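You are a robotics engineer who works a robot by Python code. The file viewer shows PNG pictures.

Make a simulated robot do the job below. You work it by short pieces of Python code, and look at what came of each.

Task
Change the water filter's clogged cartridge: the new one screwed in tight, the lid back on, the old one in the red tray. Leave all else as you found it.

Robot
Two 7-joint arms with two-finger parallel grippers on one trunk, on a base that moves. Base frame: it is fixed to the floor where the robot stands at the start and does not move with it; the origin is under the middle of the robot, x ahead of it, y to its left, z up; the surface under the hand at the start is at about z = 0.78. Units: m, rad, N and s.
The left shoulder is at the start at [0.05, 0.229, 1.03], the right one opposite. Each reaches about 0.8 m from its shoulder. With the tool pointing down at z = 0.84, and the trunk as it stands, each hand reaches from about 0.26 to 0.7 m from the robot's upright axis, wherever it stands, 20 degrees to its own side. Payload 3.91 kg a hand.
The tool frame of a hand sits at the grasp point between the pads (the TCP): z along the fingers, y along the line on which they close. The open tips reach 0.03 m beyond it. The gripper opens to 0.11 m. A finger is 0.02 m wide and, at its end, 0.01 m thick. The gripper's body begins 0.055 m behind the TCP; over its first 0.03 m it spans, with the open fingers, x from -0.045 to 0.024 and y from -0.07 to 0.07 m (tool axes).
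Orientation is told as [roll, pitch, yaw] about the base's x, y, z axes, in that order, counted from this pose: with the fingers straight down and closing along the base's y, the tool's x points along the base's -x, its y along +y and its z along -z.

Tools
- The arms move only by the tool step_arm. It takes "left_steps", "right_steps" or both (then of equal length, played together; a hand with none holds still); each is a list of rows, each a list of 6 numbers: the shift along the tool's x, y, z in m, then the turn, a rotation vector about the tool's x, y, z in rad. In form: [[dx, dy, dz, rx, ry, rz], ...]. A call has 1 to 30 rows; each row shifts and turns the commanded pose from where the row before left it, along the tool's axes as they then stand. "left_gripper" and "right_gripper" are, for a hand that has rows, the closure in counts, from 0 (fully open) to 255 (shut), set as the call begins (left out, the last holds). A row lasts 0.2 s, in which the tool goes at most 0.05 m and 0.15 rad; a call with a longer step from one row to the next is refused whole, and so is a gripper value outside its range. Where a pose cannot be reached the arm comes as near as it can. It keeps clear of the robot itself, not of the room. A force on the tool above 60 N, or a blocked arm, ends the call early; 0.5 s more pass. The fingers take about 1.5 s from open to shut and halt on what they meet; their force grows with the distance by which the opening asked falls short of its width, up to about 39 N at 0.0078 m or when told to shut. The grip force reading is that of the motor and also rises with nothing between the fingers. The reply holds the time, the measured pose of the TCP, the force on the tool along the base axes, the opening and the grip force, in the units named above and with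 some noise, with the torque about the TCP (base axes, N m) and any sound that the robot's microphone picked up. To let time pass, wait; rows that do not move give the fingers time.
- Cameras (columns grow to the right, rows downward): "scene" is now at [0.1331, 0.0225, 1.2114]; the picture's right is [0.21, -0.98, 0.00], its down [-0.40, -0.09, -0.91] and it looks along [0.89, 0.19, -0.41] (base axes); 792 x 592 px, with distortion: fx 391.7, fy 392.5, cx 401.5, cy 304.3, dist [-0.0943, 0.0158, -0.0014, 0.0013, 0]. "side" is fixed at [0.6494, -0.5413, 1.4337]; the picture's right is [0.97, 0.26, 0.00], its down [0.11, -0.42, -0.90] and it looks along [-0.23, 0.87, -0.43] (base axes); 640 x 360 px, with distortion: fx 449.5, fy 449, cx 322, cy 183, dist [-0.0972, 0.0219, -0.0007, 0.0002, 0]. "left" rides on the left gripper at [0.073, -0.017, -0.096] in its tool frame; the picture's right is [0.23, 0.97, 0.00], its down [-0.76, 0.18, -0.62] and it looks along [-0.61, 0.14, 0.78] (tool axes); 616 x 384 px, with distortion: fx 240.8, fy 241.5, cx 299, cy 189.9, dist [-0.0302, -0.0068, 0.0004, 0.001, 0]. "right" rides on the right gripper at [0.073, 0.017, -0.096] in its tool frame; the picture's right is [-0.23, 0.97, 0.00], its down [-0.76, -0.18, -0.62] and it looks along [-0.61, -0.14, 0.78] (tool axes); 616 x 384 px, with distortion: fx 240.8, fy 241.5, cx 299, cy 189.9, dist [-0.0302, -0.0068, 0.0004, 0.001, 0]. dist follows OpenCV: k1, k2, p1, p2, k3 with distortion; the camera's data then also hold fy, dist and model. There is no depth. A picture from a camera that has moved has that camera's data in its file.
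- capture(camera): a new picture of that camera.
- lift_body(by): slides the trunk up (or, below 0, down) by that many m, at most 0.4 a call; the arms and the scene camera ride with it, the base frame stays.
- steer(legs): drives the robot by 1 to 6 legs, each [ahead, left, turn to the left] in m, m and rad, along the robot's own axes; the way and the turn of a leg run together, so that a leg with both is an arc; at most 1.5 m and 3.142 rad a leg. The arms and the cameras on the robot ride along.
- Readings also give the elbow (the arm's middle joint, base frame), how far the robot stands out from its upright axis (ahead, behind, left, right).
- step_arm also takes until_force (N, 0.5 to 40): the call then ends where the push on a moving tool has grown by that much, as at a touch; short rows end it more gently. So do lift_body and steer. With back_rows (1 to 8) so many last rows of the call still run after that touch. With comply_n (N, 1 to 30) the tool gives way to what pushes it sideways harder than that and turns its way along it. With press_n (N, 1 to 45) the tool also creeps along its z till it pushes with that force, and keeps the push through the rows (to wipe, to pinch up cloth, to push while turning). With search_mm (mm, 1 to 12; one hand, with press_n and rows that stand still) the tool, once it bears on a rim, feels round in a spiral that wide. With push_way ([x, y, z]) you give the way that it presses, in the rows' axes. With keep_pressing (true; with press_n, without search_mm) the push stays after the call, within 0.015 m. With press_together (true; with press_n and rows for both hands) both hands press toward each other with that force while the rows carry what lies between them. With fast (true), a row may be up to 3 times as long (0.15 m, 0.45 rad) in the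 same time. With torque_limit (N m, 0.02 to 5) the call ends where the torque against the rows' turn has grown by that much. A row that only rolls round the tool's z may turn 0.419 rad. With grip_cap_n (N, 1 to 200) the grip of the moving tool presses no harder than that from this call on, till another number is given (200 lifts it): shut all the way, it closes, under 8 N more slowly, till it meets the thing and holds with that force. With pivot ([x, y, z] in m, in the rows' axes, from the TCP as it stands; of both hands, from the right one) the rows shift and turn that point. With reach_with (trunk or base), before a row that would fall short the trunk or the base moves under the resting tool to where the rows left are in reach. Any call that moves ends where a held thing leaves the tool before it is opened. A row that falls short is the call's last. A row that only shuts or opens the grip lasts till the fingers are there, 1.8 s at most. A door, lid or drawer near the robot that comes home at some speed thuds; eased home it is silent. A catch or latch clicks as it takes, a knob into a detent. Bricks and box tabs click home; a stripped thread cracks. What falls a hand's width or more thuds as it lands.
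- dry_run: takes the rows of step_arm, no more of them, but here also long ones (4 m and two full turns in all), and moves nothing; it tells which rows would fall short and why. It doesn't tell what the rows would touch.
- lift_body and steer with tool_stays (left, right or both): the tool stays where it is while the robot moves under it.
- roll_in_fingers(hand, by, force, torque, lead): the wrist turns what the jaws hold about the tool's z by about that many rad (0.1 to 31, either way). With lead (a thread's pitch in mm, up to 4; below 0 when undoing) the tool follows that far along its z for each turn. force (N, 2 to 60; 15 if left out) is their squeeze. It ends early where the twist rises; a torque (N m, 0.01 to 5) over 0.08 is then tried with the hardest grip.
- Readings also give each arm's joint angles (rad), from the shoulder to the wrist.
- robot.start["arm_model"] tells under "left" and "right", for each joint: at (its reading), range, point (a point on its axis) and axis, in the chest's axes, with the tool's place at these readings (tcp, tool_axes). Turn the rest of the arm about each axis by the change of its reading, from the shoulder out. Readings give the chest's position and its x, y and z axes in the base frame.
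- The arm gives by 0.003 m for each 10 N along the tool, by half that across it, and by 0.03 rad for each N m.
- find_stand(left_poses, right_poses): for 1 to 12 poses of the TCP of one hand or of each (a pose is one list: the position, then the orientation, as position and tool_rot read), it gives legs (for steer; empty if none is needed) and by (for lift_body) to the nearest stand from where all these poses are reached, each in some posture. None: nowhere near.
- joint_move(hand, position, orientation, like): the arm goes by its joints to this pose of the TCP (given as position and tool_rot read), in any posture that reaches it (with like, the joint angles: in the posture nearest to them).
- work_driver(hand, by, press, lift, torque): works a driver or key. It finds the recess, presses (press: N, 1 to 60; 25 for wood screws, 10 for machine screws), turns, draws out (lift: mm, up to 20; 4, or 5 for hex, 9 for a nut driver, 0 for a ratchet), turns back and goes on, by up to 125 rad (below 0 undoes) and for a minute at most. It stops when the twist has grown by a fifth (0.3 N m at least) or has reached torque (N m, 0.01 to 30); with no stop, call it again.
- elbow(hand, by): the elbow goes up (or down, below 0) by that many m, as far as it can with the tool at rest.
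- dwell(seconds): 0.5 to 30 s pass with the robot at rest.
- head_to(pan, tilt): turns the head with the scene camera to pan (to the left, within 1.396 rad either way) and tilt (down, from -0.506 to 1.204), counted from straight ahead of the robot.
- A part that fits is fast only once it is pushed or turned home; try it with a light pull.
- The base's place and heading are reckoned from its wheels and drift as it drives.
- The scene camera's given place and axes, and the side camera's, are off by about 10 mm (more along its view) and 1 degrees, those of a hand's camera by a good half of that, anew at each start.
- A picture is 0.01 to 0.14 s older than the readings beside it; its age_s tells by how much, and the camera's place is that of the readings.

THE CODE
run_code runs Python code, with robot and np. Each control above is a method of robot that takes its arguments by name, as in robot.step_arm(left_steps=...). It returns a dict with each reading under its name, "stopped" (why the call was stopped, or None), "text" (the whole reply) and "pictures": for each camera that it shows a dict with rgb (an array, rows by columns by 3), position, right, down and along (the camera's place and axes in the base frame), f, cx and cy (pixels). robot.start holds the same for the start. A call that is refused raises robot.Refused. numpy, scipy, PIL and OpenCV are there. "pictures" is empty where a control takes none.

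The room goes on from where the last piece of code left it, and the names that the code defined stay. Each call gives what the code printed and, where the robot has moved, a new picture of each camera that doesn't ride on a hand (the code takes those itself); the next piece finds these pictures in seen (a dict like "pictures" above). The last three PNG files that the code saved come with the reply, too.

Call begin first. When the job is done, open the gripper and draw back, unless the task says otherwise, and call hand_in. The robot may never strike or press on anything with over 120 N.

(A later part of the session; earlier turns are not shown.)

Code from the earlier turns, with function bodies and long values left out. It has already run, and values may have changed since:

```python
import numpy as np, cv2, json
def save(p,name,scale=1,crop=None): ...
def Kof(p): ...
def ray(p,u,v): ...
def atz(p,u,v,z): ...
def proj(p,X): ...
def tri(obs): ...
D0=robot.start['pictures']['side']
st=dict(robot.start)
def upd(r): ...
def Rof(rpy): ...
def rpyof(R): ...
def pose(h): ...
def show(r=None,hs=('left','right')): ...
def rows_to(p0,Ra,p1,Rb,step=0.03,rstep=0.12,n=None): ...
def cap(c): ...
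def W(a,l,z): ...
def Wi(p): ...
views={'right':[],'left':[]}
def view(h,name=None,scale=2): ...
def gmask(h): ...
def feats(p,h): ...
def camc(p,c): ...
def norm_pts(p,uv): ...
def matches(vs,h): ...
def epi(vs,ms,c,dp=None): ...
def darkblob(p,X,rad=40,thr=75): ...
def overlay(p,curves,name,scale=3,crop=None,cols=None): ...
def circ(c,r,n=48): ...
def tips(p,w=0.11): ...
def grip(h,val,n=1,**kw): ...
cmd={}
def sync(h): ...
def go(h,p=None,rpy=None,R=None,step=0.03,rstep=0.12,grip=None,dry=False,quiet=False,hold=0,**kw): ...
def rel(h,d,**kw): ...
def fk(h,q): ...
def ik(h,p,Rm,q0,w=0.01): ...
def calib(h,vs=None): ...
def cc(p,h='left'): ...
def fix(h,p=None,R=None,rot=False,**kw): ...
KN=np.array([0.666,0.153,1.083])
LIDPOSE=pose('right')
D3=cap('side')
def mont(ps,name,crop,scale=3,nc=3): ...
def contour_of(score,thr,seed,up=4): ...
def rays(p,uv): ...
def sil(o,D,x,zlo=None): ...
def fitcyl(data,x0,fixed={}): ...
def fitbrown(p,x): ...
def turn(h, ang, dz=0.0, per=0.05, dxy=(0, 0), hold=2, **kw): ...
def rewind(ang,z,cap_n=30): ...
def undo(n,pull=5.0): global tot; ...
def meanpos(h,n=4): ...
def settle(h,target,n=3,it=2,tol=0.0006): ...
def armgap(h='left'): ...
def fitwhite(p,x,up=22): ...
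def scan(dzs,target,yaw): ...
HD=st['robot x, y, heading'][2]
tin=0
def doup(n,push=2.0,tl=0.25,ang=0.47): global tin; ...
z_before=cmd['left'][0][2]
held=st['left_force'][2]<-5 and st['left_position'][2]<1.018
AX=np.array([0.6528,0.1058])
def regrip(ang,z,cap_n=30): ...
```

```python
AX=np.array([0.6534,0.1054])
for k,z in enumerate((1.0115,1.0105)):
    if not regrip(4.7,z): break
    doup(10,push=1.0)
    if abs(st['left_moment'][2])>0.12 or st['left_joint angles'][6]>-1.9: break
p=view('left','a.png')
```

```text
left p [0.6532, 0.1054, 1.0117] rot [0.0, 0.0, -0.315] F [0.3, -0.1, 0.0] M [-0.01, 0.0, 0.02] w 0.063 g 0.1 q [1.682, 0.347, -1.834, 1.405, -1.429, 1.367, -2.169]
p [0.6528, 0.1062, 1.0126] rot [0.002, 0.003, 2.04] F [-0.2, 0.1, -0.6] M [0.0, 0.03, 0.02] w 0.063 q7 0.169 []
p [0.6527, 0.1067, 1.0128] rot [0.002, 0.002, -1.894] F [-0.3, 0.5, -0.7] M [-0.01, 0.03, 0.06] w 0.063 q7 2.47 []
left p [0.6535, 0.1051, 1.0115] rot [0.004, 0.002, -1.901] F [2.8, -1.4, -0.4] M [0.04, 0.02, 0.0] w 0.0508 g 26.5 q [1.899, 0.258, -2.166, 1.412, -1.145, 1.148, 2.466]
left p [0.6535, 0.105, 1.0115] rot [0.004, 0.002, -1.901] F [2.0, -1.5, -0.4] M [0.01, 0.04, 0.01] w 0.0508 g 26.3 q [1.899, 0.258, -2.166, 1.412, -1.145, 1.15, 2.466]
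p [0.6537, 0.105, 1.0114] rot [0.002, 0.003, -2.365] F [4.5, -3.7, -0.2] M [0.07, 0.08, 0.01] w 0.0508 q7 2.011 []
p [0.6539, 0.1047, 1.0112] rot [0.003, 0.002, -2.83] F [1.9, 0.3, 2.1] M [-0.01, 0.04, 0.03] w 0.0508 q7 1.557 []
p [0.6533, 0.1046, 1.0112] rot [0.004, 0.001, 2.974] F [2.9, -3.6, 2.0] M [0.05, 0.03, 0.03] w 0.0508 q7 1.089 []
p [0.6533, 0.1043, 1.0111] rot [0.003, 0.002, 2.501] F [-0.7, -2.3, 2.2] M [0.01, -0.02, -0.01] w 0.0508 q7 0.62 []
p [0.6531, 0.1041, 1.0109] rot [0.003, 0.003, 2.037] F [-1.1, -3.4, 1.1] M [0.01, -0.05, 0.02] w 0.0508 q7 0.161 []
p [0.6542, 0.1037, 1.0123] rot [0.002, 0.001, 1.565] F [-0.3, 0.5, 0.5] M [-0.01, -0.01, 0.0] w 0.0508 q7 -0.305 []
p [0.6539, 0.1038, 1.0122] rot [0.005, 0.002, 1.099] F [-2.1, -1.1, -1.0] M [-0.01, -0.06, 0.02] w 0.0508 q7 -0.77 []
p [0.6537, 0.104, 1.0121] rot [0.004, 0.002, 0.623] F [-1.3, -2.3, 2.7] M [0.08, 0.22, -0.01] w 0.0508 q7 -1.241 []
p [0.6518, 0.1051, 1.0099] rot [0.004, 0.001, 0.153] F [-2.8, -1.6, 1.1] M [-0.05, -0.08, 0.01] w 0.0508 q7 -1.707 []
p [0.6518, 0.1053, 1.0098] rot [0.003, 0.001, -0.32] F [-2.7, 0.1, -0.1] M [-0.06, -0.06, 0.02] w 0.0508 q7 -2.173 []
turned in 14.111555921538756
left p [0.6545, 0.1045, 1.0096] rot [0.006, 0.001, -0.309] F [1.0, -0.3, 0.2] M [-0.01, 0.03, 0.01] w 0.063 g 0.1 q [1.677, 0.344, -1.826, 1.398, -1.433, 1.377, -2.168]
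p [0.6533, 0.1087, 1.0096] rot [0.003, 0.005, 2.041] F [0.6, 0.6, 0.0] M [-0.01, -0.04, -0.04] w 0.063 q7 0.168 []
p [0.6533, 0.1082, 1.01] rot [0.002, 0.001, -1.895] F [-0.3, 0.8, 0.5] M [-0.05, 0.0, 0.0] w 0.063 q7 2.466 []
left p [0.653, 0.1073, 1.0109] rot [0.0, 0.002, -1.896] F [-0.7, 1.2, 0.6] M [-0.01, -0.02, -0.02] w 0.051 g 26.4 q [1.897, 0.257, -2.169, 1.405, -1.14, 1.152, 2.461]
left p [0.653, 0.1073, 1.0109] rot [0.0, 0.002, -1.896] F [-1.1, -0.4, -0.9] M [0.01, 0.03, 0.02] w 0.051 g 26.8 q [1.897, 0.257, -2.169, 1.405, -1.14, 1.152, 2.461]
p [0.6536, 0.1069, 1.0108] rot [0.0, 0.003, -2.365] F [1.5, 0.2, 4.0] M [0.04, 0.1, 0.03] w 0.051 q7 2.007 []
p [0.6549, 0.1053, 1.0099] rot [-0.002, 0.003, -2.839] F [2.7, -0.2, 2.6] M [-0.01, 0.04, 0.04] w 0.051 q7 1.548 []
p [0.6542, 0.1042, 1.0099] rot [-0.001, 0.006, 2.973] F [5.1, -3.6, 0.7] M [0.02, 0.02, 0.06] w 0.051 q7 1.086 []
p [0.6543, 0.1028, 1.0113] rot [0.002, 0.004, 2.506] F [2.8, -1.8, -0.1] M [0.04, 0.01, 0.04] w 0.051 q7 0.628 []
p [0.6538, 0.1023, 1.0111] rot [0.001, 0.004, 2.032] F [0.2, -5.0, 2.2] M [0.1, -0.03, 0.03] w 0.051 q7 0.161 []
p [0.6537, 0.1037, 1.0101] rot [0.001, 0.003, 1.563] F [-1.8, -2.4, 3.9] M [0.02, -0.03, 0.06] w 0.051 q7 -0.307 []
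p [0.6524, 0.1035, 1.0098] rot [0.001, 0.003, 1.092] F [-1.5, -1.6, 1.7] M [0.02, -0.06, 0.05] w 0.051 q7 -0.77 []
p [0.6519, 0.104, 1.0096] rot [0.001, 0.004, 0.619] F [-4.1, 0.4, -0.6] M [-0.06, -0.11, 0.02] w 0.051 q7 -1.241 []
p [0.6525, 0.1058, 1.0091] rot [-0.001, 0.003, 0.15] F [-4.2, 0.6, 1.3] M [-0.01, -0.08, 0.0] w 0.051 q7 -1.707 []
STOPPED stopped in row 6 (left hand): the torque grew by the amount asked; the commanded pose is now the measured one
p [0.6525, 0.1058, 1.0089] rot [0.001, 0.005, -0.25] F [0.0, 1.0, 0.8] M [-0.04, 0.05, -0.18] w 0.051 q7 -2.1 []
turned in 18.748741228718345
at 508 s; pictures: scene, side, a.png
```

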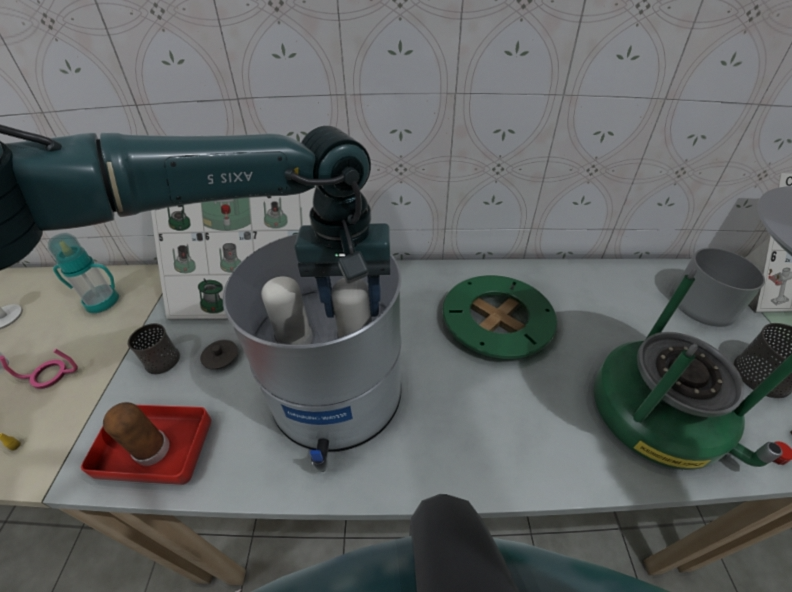

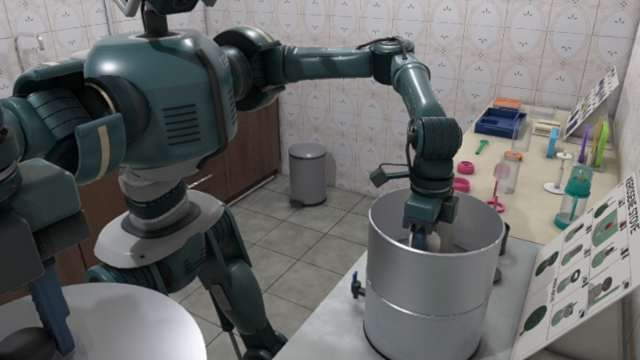

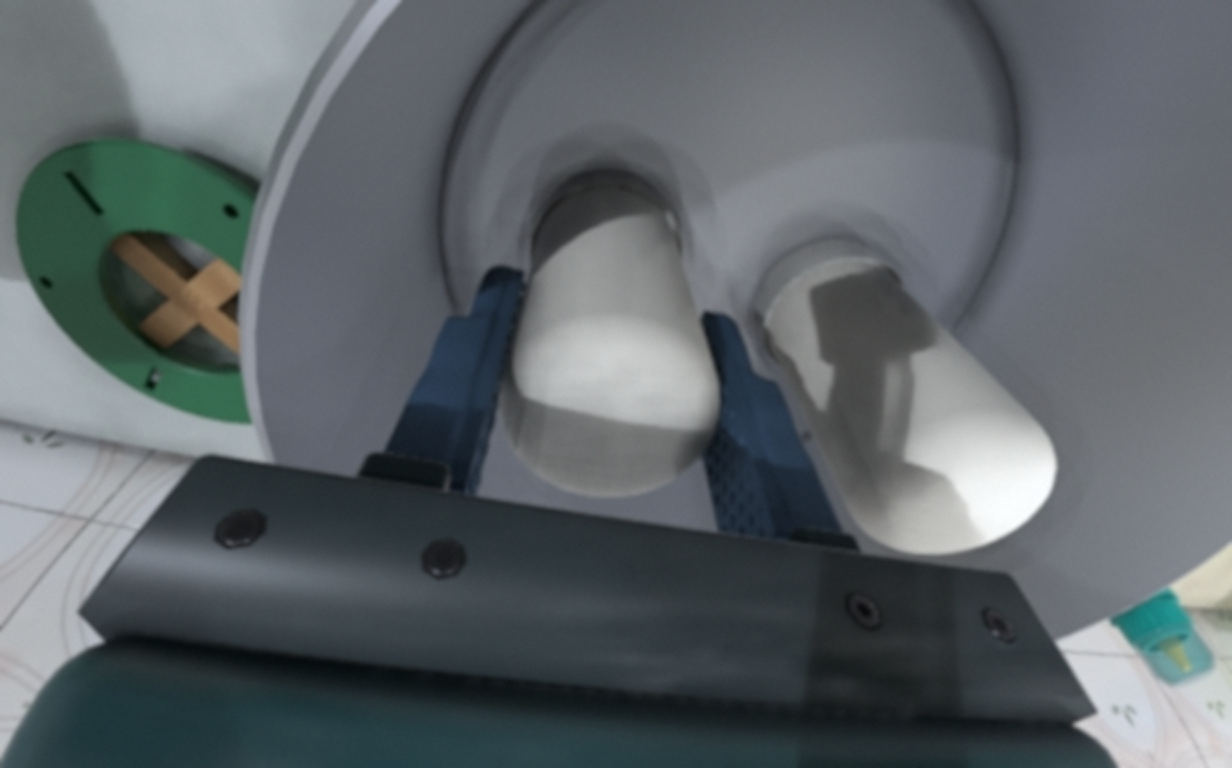

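```python
Sref=cap('scene');Dref=cap('side')
log=[]
for i in range(14):
    y0=st['left_tool_rot'][2]
    r=turn('left',-0.04,per=0.02,hold=4,torque_limit=0.7)
    tin+=-(st['left_tool_rot'][2]-y0); log.append((tin,st['left_moment'][2]))
    if r['stopped'] or st['left_moment'][2]>0.42: break
print(np.array(log))
Dx=cap('side');mont([Dref,Dx],'b.png',(340,180,520,360),4,2)
```

```text
p [0.6525, 0.1058, 1.0089] rot [-0.001, 0.005, -0.266] F [-0.7, 1.3, -0.5] M [-0.02, -0.02, 0.27] w 0.051 q7 -2.117 []
p [0.6525, 0.1059, 1.0089] rot [-0.003, 0.005, -0.306] F [-1.0, 0.5, 0.1] M [0.0, -0.01, 0.32] w 0.051 q7 -2.159 []
p [0.6526, 0.1059, 1.0089] rot [-0.002, 0.002, -0.346] F [-0.6, 0.5, 0.4] M [0.01, 0.0, 0.32] w 0.051 q7 -2.201 []
p [0.6528, 0.1059, 1.0089] rot [-0.001, 0.003, -0.372] F [0.0, -0.8, 0.4] M [0.06, 0.01, 0.74] w 0.0506 q7 -2.225 []
[[18.7647  0.27  ]
 [18.8047  0.32  ]
 [18.8447  0.32  ]
 [18.8707  0.74  ]]
at 514 s; pictures: scene, side, b.png
```

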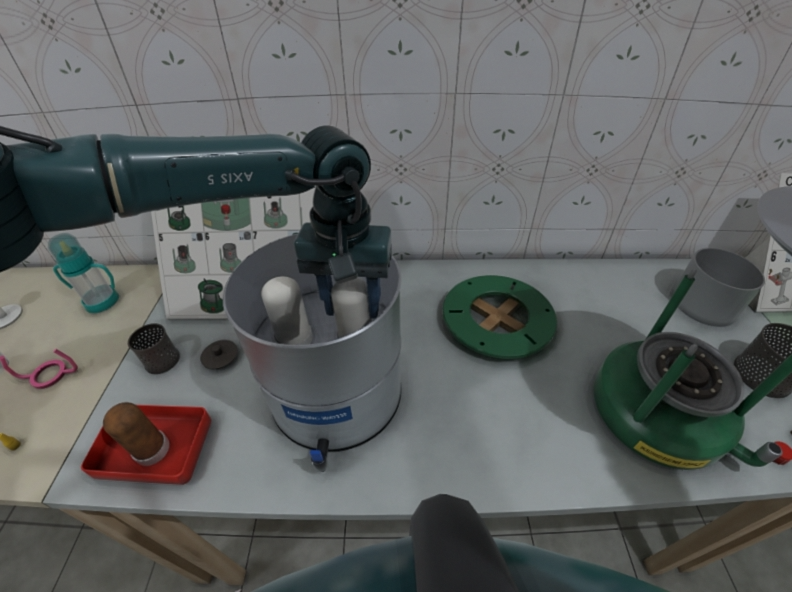

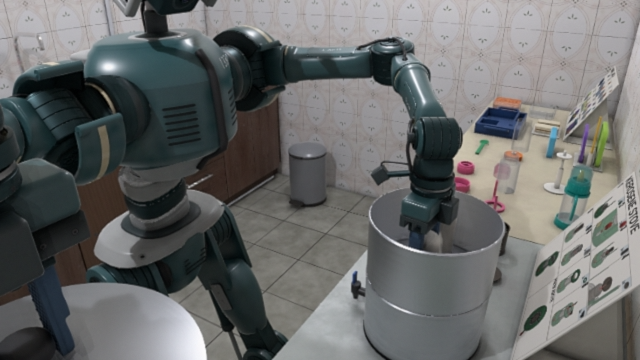

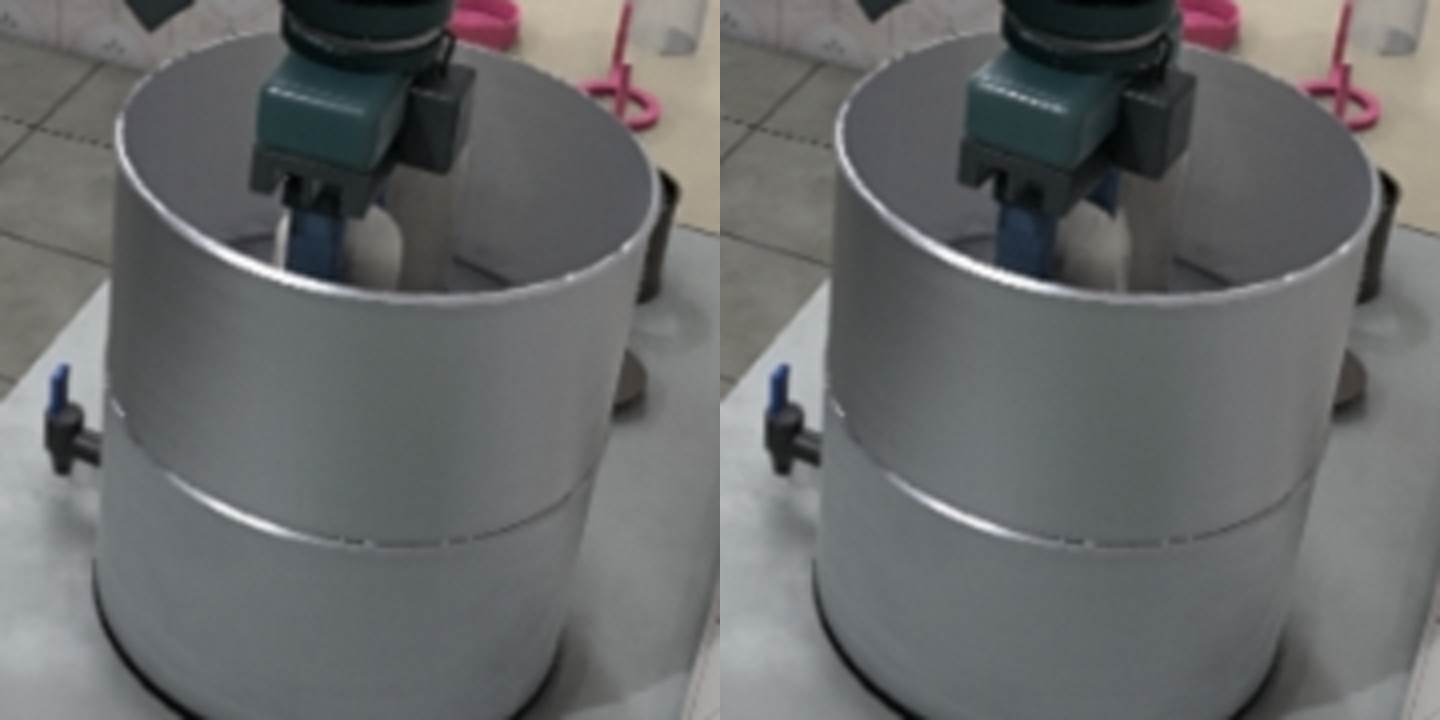

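```python
r=grip('left',108,2); print([l for l in r['text'].split('\n') if 'sound' in l or 'crack' in l])
go('left',[*AX,1.08],step=0.005,until_force=5)
go('left',[KN[0],KN[1],1.2],[0,0,HD],grip=0)
PF=view('left','a.png')
go('left',W(0.36,0.42,1.22),[0,0,HD+0.3])
Dx=cap('side');Sx=cap('scene');mont([D3,Dx],'b.png',(390,190,480,270),8,2)
sync('right');show(None,('right',))
print(LIDPOSE[0],rpyof(LIDPOSE[1]))
go('right',LIDPOSE[0]+[0,0,0.06],R=LIDPOSE[1],dry=True)
```

```text
left p [0.6528, 0.1076, 1.0089] rot [0.001, 0.003, -0.399] F [0.9, 0.0, 0.0] M [0.03, -0.01, -0.03] w 0.0638 g 0.1 q [1.672, 0.351, -1.826, 1.408, -1.435, 1.374, -2.253]
[]
left p [0.6519, 0.109, 1.0808] rot [0.001, 0.003, -0.399] F [-0.3, 0.3, 0.8] M [0.02, 0.02, -0.01] w 0.0638 g 0.1 q [1.78, 0.367, -1.754, 1.412, -1.358, 1.499, -2.265]
left p [0.6637, 0.1558, 1.203] rot [-0.005, -0.001, -0.261] F [0.0, 0.1, 0.3] M [0.0, 0.0, 0.01] w 0.1101 g 0.1 q [1.981, 0.452, -1.686, 1.347, -1.223, 1.716, -2.246]
left p [0.5908, 0.4848, 1.2231] rot [-0.006, 0.002, 0.045] F [1.2, -0.7, 0.1] M [-0.01, 0.02, -0.01] w 0.1101 g 0.1 q [2.318, 1.386, -1.815, 1.808, -1.302, 2.011, -2.374]
right p [0.4035, -0.3994, 1.2224] rot [-0.002, -0.001, -0.352] F [0.6, 0.0, -2.6] M [0.01, 0.04, -0.01] w 0.0346 g 38.1 q [2.349, 1.299, -1.946, 1.534, -1.384, 1.953, -2.815]
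[0.6675 0.1537 1.0933] [ 0.     0.004 -0.049]
every row is in reach
at 523 s; pictures: scene, side, a.png, b.png
```

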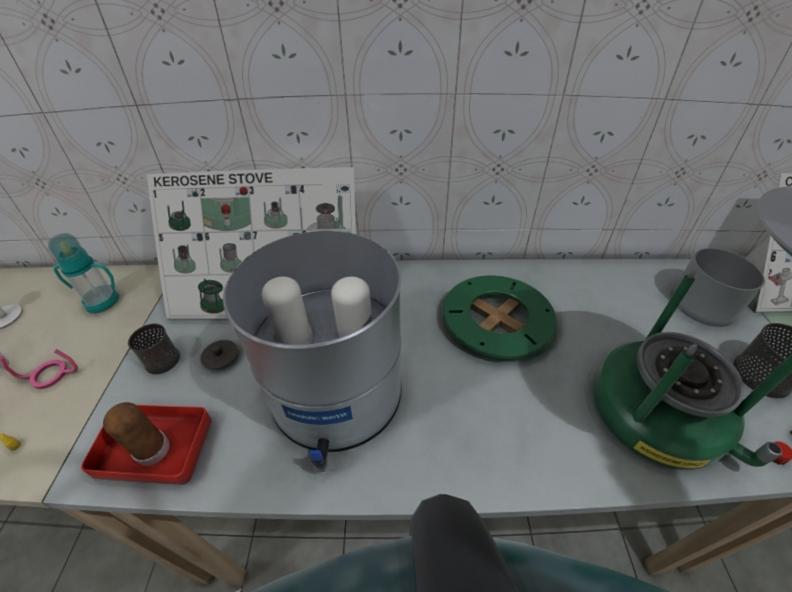

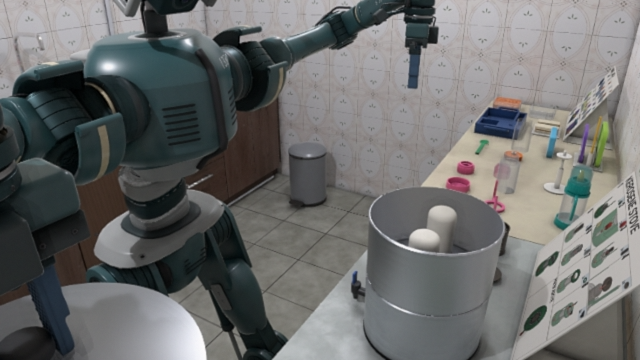

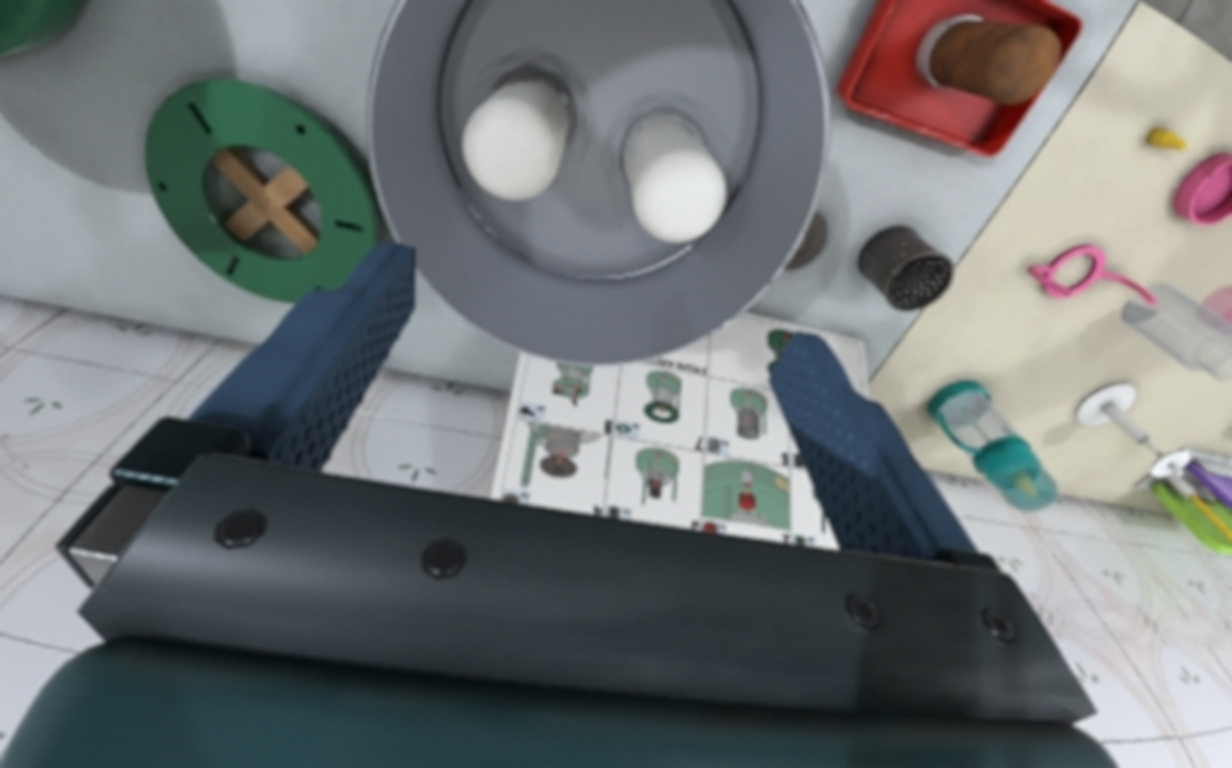

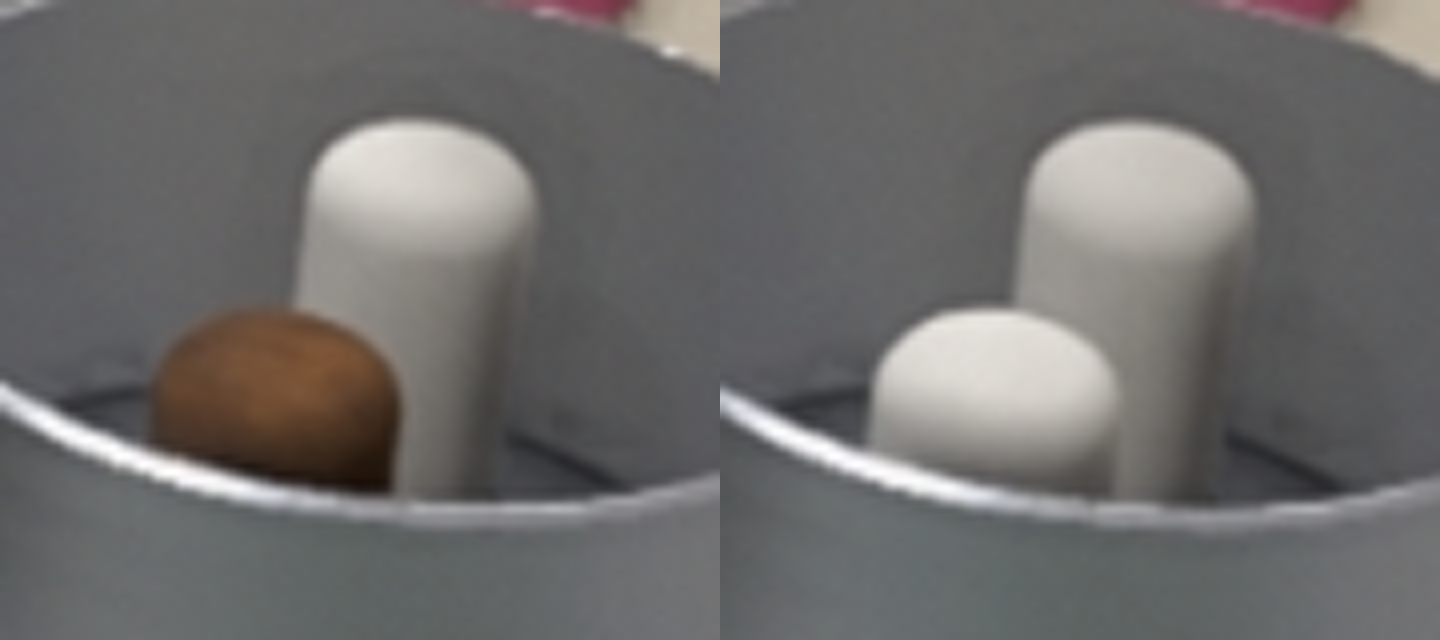

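```python
PL0=views['right'][-1]
LP=LIDPOSE[0]+[0.0001,0.0,0]
go('right',LP+[0,0,0.08],R=LIDPOSE[1],step=0.02)
go('right',LP+[0,0,0.03],step=0.008,until_force=5)
m,s=meanpos('right',2);print(m-LP,st['right_tool_rot'])
p=view('right')
mont([PL0,p],'a.png',(110,0,530,280),2,2)
Dx=cap('side');save(Dx,'b.png',4,(330,120,550,300))
```

```text
right p [0.6663, 0.1546, 1.1728] rot [-0.003, 0.005, -0.048] F [1.0, -0.4, -1.9] M [0.0, -0.01, -0.04] w 0.0346 g 37.7 q [1.911, -0.384, -1.785, 0.511, -1.117, 1.688, -2.461]
right p [0.6672, 0.1538, 1.1217] rot [-0.003, 0.004, -0.052] F [-0.1, 0.6, -2.5] M [-0.01, 0.04, -0.01] w 0.0346 g 37.8 q [1.838, -0.335, -1.813, 0.644, -1.154, 1.585, -2.398]
[-0.0005  0.0003  0.0288] [0.0, 0.005, -0.05]
at 534 s; pictures: scene, side, a.png, b.png
```

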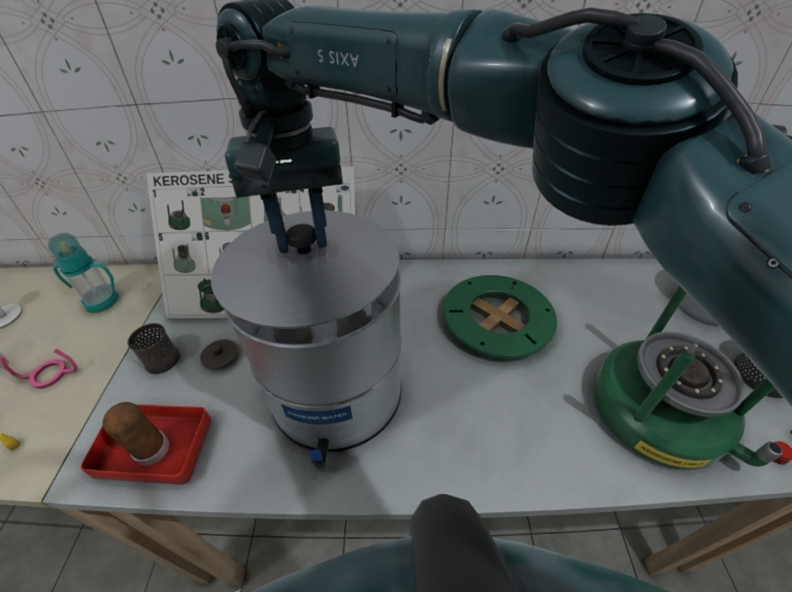

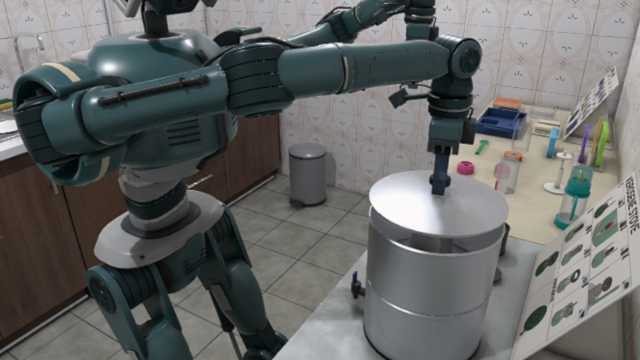

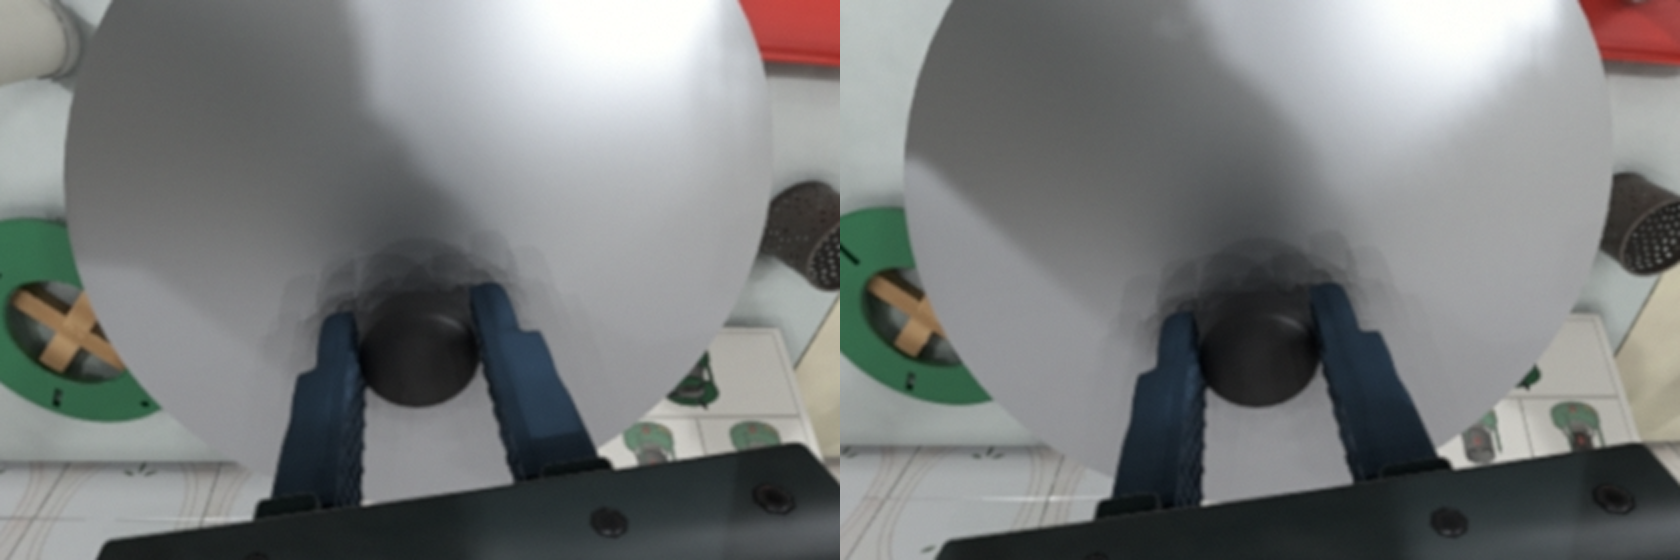

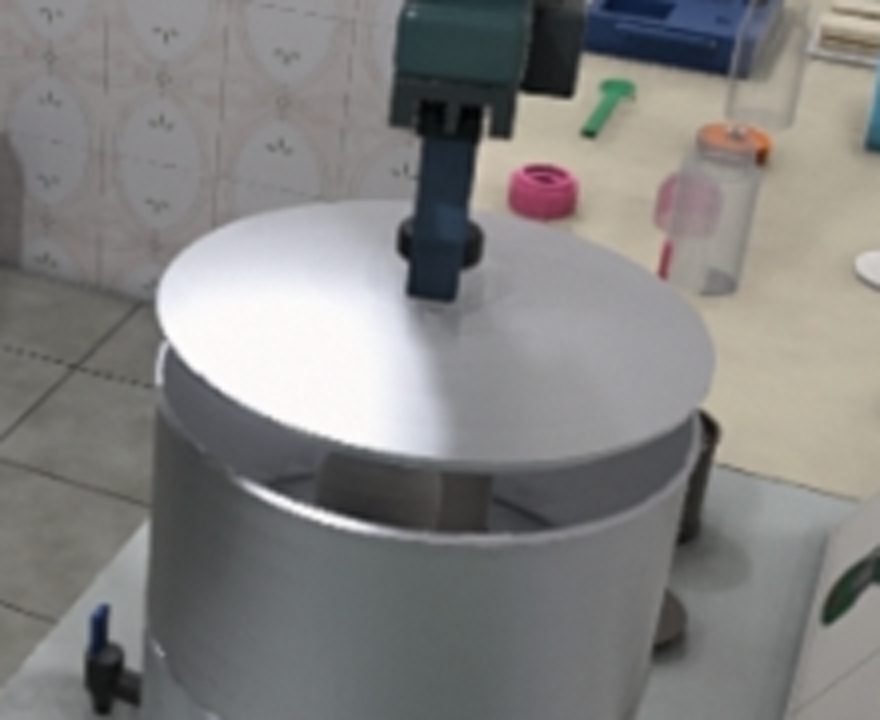

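```python
r=rel('right',[0.0003,-0.0002,-0.034],step=0.0015,until_force=6)
r=upd(robot.dwell(seconds=0.6));show(r,('right',));print(np.array(st['right_position'])-LP)
Dx=cap('side');mont([D0,Dx],'b.png',(355,170,525,290),5,2)
```

```text
STOPPED: stopped in row 23 (right hand): the force on the tool changed by as much as was asked; the commanded pose now lies on the row's line, as far along as the tool got
right p [0.6667, 0.1536, 1.0921] rot [0.0, 0.005, -0.05] F [0.4, 0.6, -1.7] M [0.02, -0.05, 0.01] w 0.0346 g 38.2 q [1.806, -0.323, -1.873, 0.688, -1.136, 1.517, -2.384]
right p [0.6667, 0.1536, 1.0921] rot [0.0, 0.005, -0.05] F [-0.9, 0.8, -1.9] M [-0.01, 0.0, 0.05] w 0.0346 g 38.3 q [1.806, -0.325, -1.873, 0.688, -1.136, 1.517, -2.384]
[-0.0009 -0.0001 -0.0012]
at 540 s; pictures: scene, side, b.png
```

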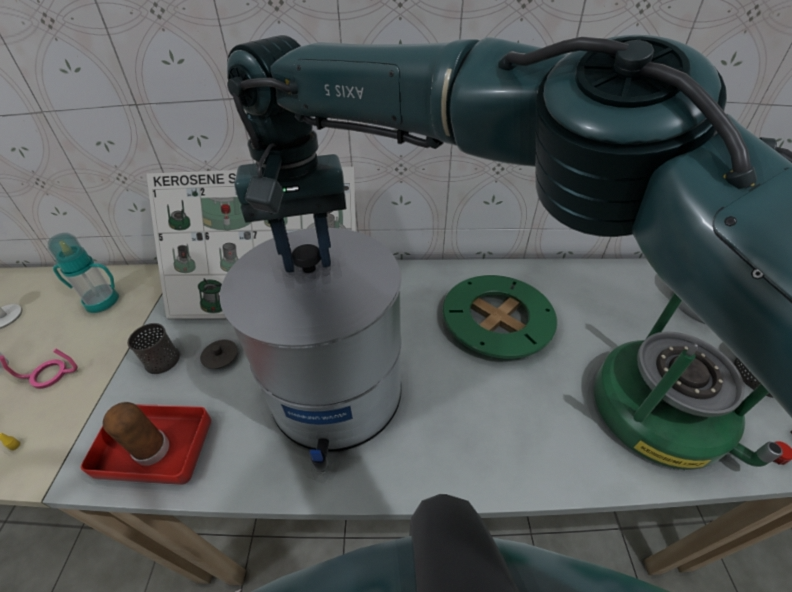

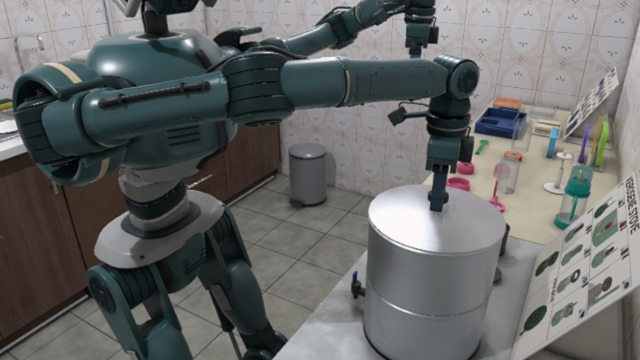

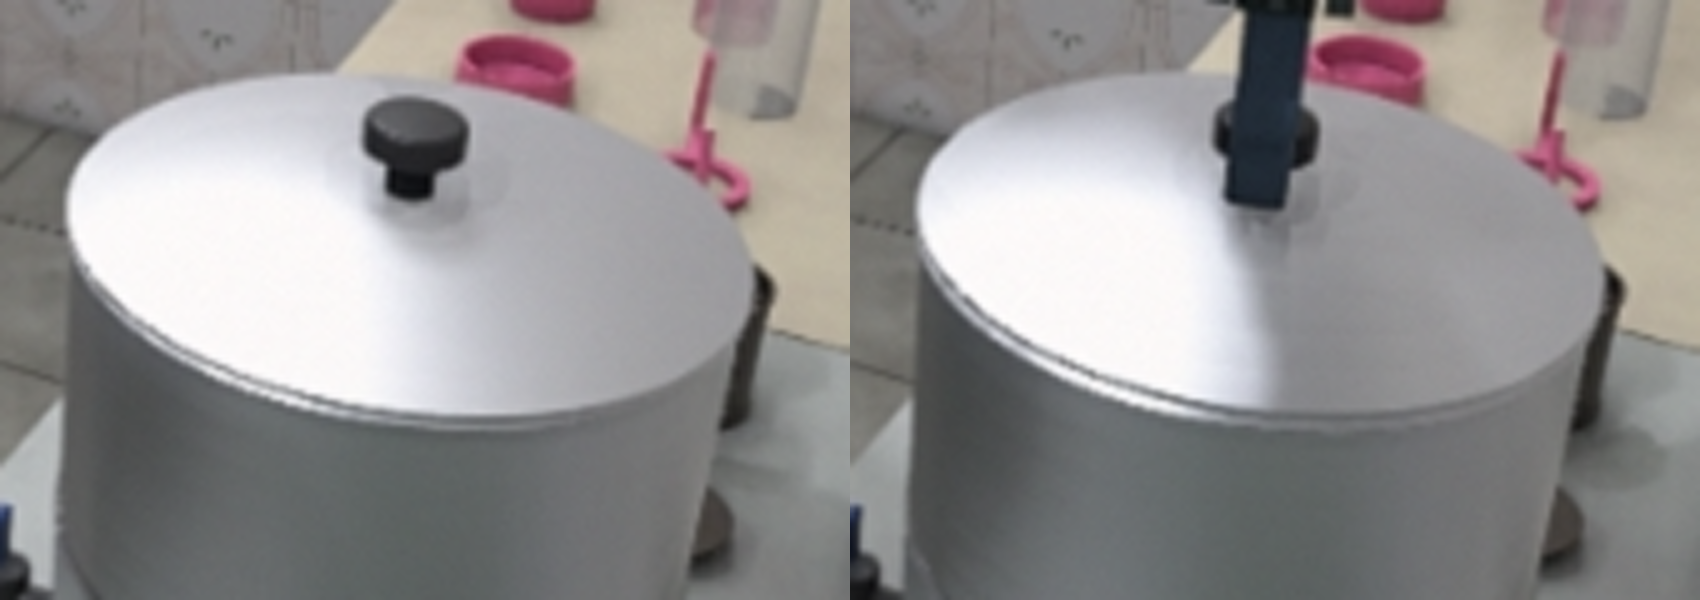

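```python
rel('right',[-0.0002,-0.0008,0],hold=2)
for i in range(6):
    rel('right',[0,0,-0.001],hold=3)
    if st['right_force'][2]>6: break
rel('right',[0,0,0.002],hold=2)
grip('right',100,2)
rel('right',[0,0,0.07],step=0.01)
go('right',W(0.38,-0.25,1.24),[0,0,HD],grip=0)
Dx=cap('side');mont([D0,Dx],'b.png',(340,170,525,360),4,2)
mont([D0,Dx],'c.png',(355,170,525,290),5,2)
```

```text
right p [0.6668, 0.1535, 1.0919] rot [0.0, 0.003, -0.05] F [0.5, -0.3, -1.4] M [-0.13, 0.0, 0.0] w 0.0346 g 37.9 q [1.805, -0.323, -1.873, 0.688, -1.136, 1.515, -2.384]
right p [0.6668, 0.1535, 1.0919] rot [0.0, 0.003, -0.05] F [0.1, -0.2, 3.3] M [0.06, -0.01, -0.02] w 0.0346 g 38.5 q [1.805, -0.325, -1.873, 0.686, -1.136, 1.515, -2.386]
right p [0.6668, 0.1535, 1.0919] rot [0.0, 0.003, -0.05] F [1.0, -0.1, 4.3] M [0.04, 0.02, -0.03] w 0.0346 g 38.0 q [1.805, -0.325, -1.873, 0.684, -1.136, 1.515, -2.386]
right p [0.6668, 0.1535, 1.0919] rot [0.0, 0.003, -0.05] F [1.4, 2.6, 6.0] M [-0.01, 0.03, -0.01] w 0.0346 g 38.3 q [1.805, -0.323, -1.873, 0.689, -1.136, 1.513, -2.384]
right p [0.6668, 0.1535, 1.0919] rot [0.0, 0.001, -0.048] F [2.2, 2.7, 8.0] M [-0.05, 0.02, 0.03] w 0.0346 g 38.2 q [1.805, -0.323, -1.873, 0.689, -1.138, 1.513, -2.384]
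right p [0.6664, 0.1533, 1.0919] rot [0.0, 0.0, -0.051] F [1.4, 0.0, 4.6] M [0.0, -0.06, 0.03] w 0.0346 g 38.1 q [1.806, -0.319, -1.873, 0.698, -1.138, 1.51, -2.379]
right p [0.6664, 0.1534, 1.092] rot [0.0, 0.001, -0.051] F [0.4, -0.9, -0.8] M [0.01, 0.01, -0.01] w 0.067 g 0.0 q [1.806, -0.318, -1.871, 0.7, -1.138, 1.51, -2.379]
right p [0.6653, 0.1532, 1.1588] rot [0.0, 0.003, -0.05] F [-1.0, 0.7, -0.2] M [0.03, -0.01, 0.01] w 0.067 g 0.0 q [1.902, -0.356, -1.808, 0.579, -1.107, 1.644, -2.433]
right p [0.4392, -0.1724, 1.2399] rot [-0.001, 0.002, -0.253] F [-0.3, 0.0, -0.2] M [-0.04, 0.03, 0.02] w 0.1098 g 0.1 q [2.311, 0.974, -1.817, 1.909, -1.059, 1.789, -2.204]
at 551 s; pictures: scene, side, b.png, c.png
```

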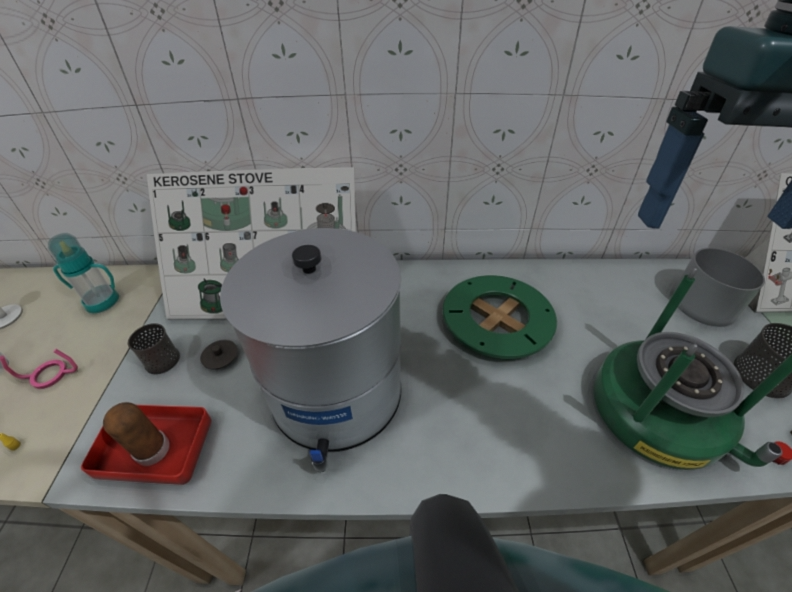

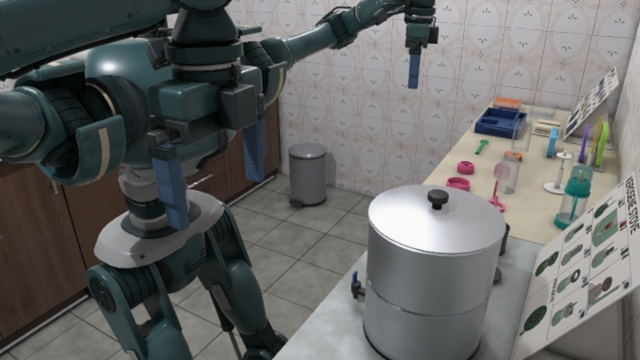

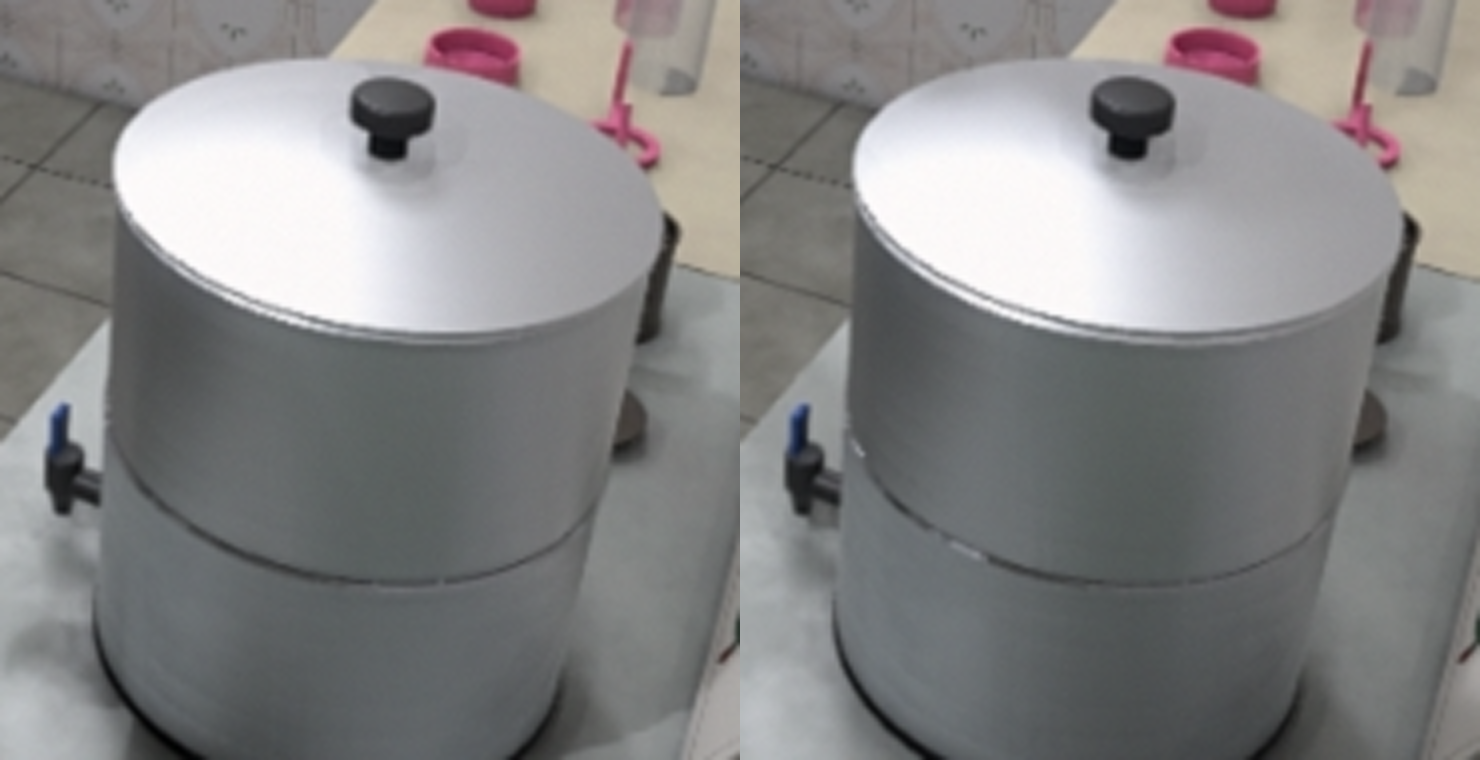

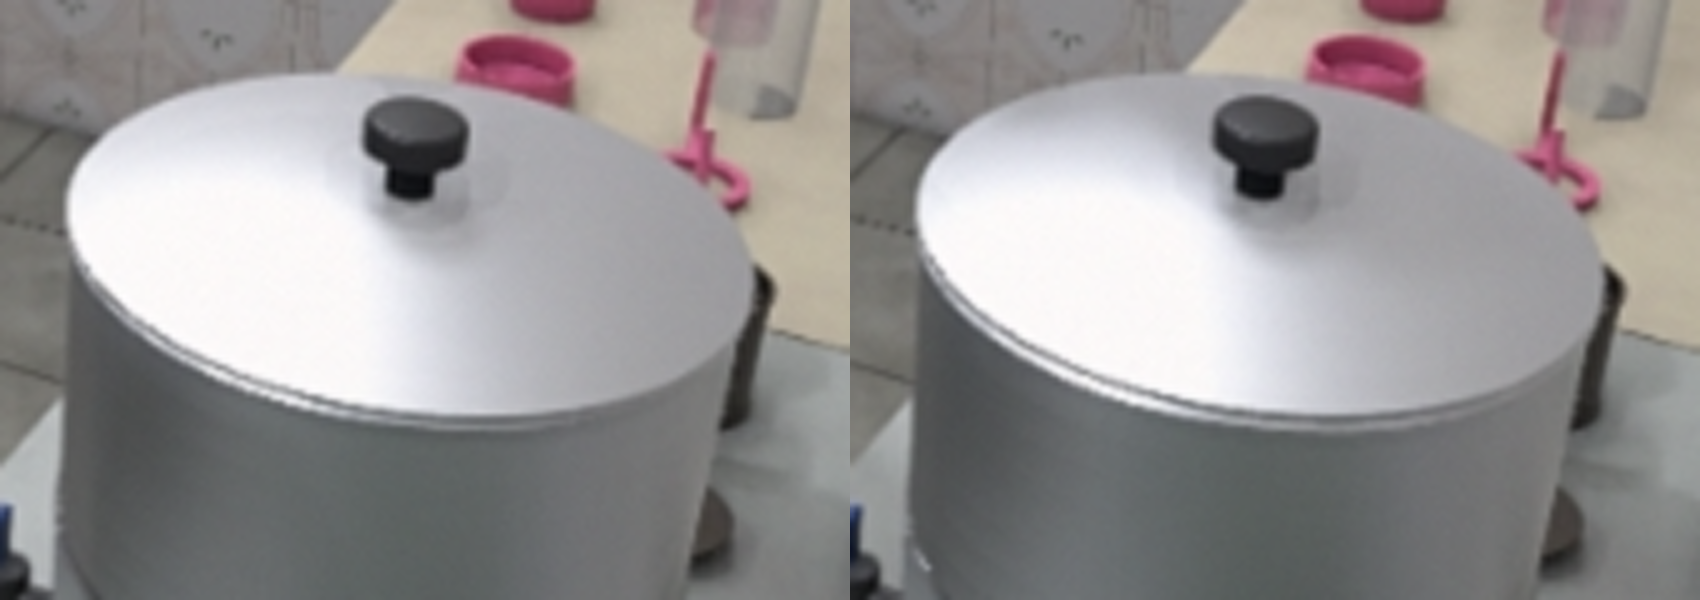

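Request:
hand_in()

```text
Handed in.
```

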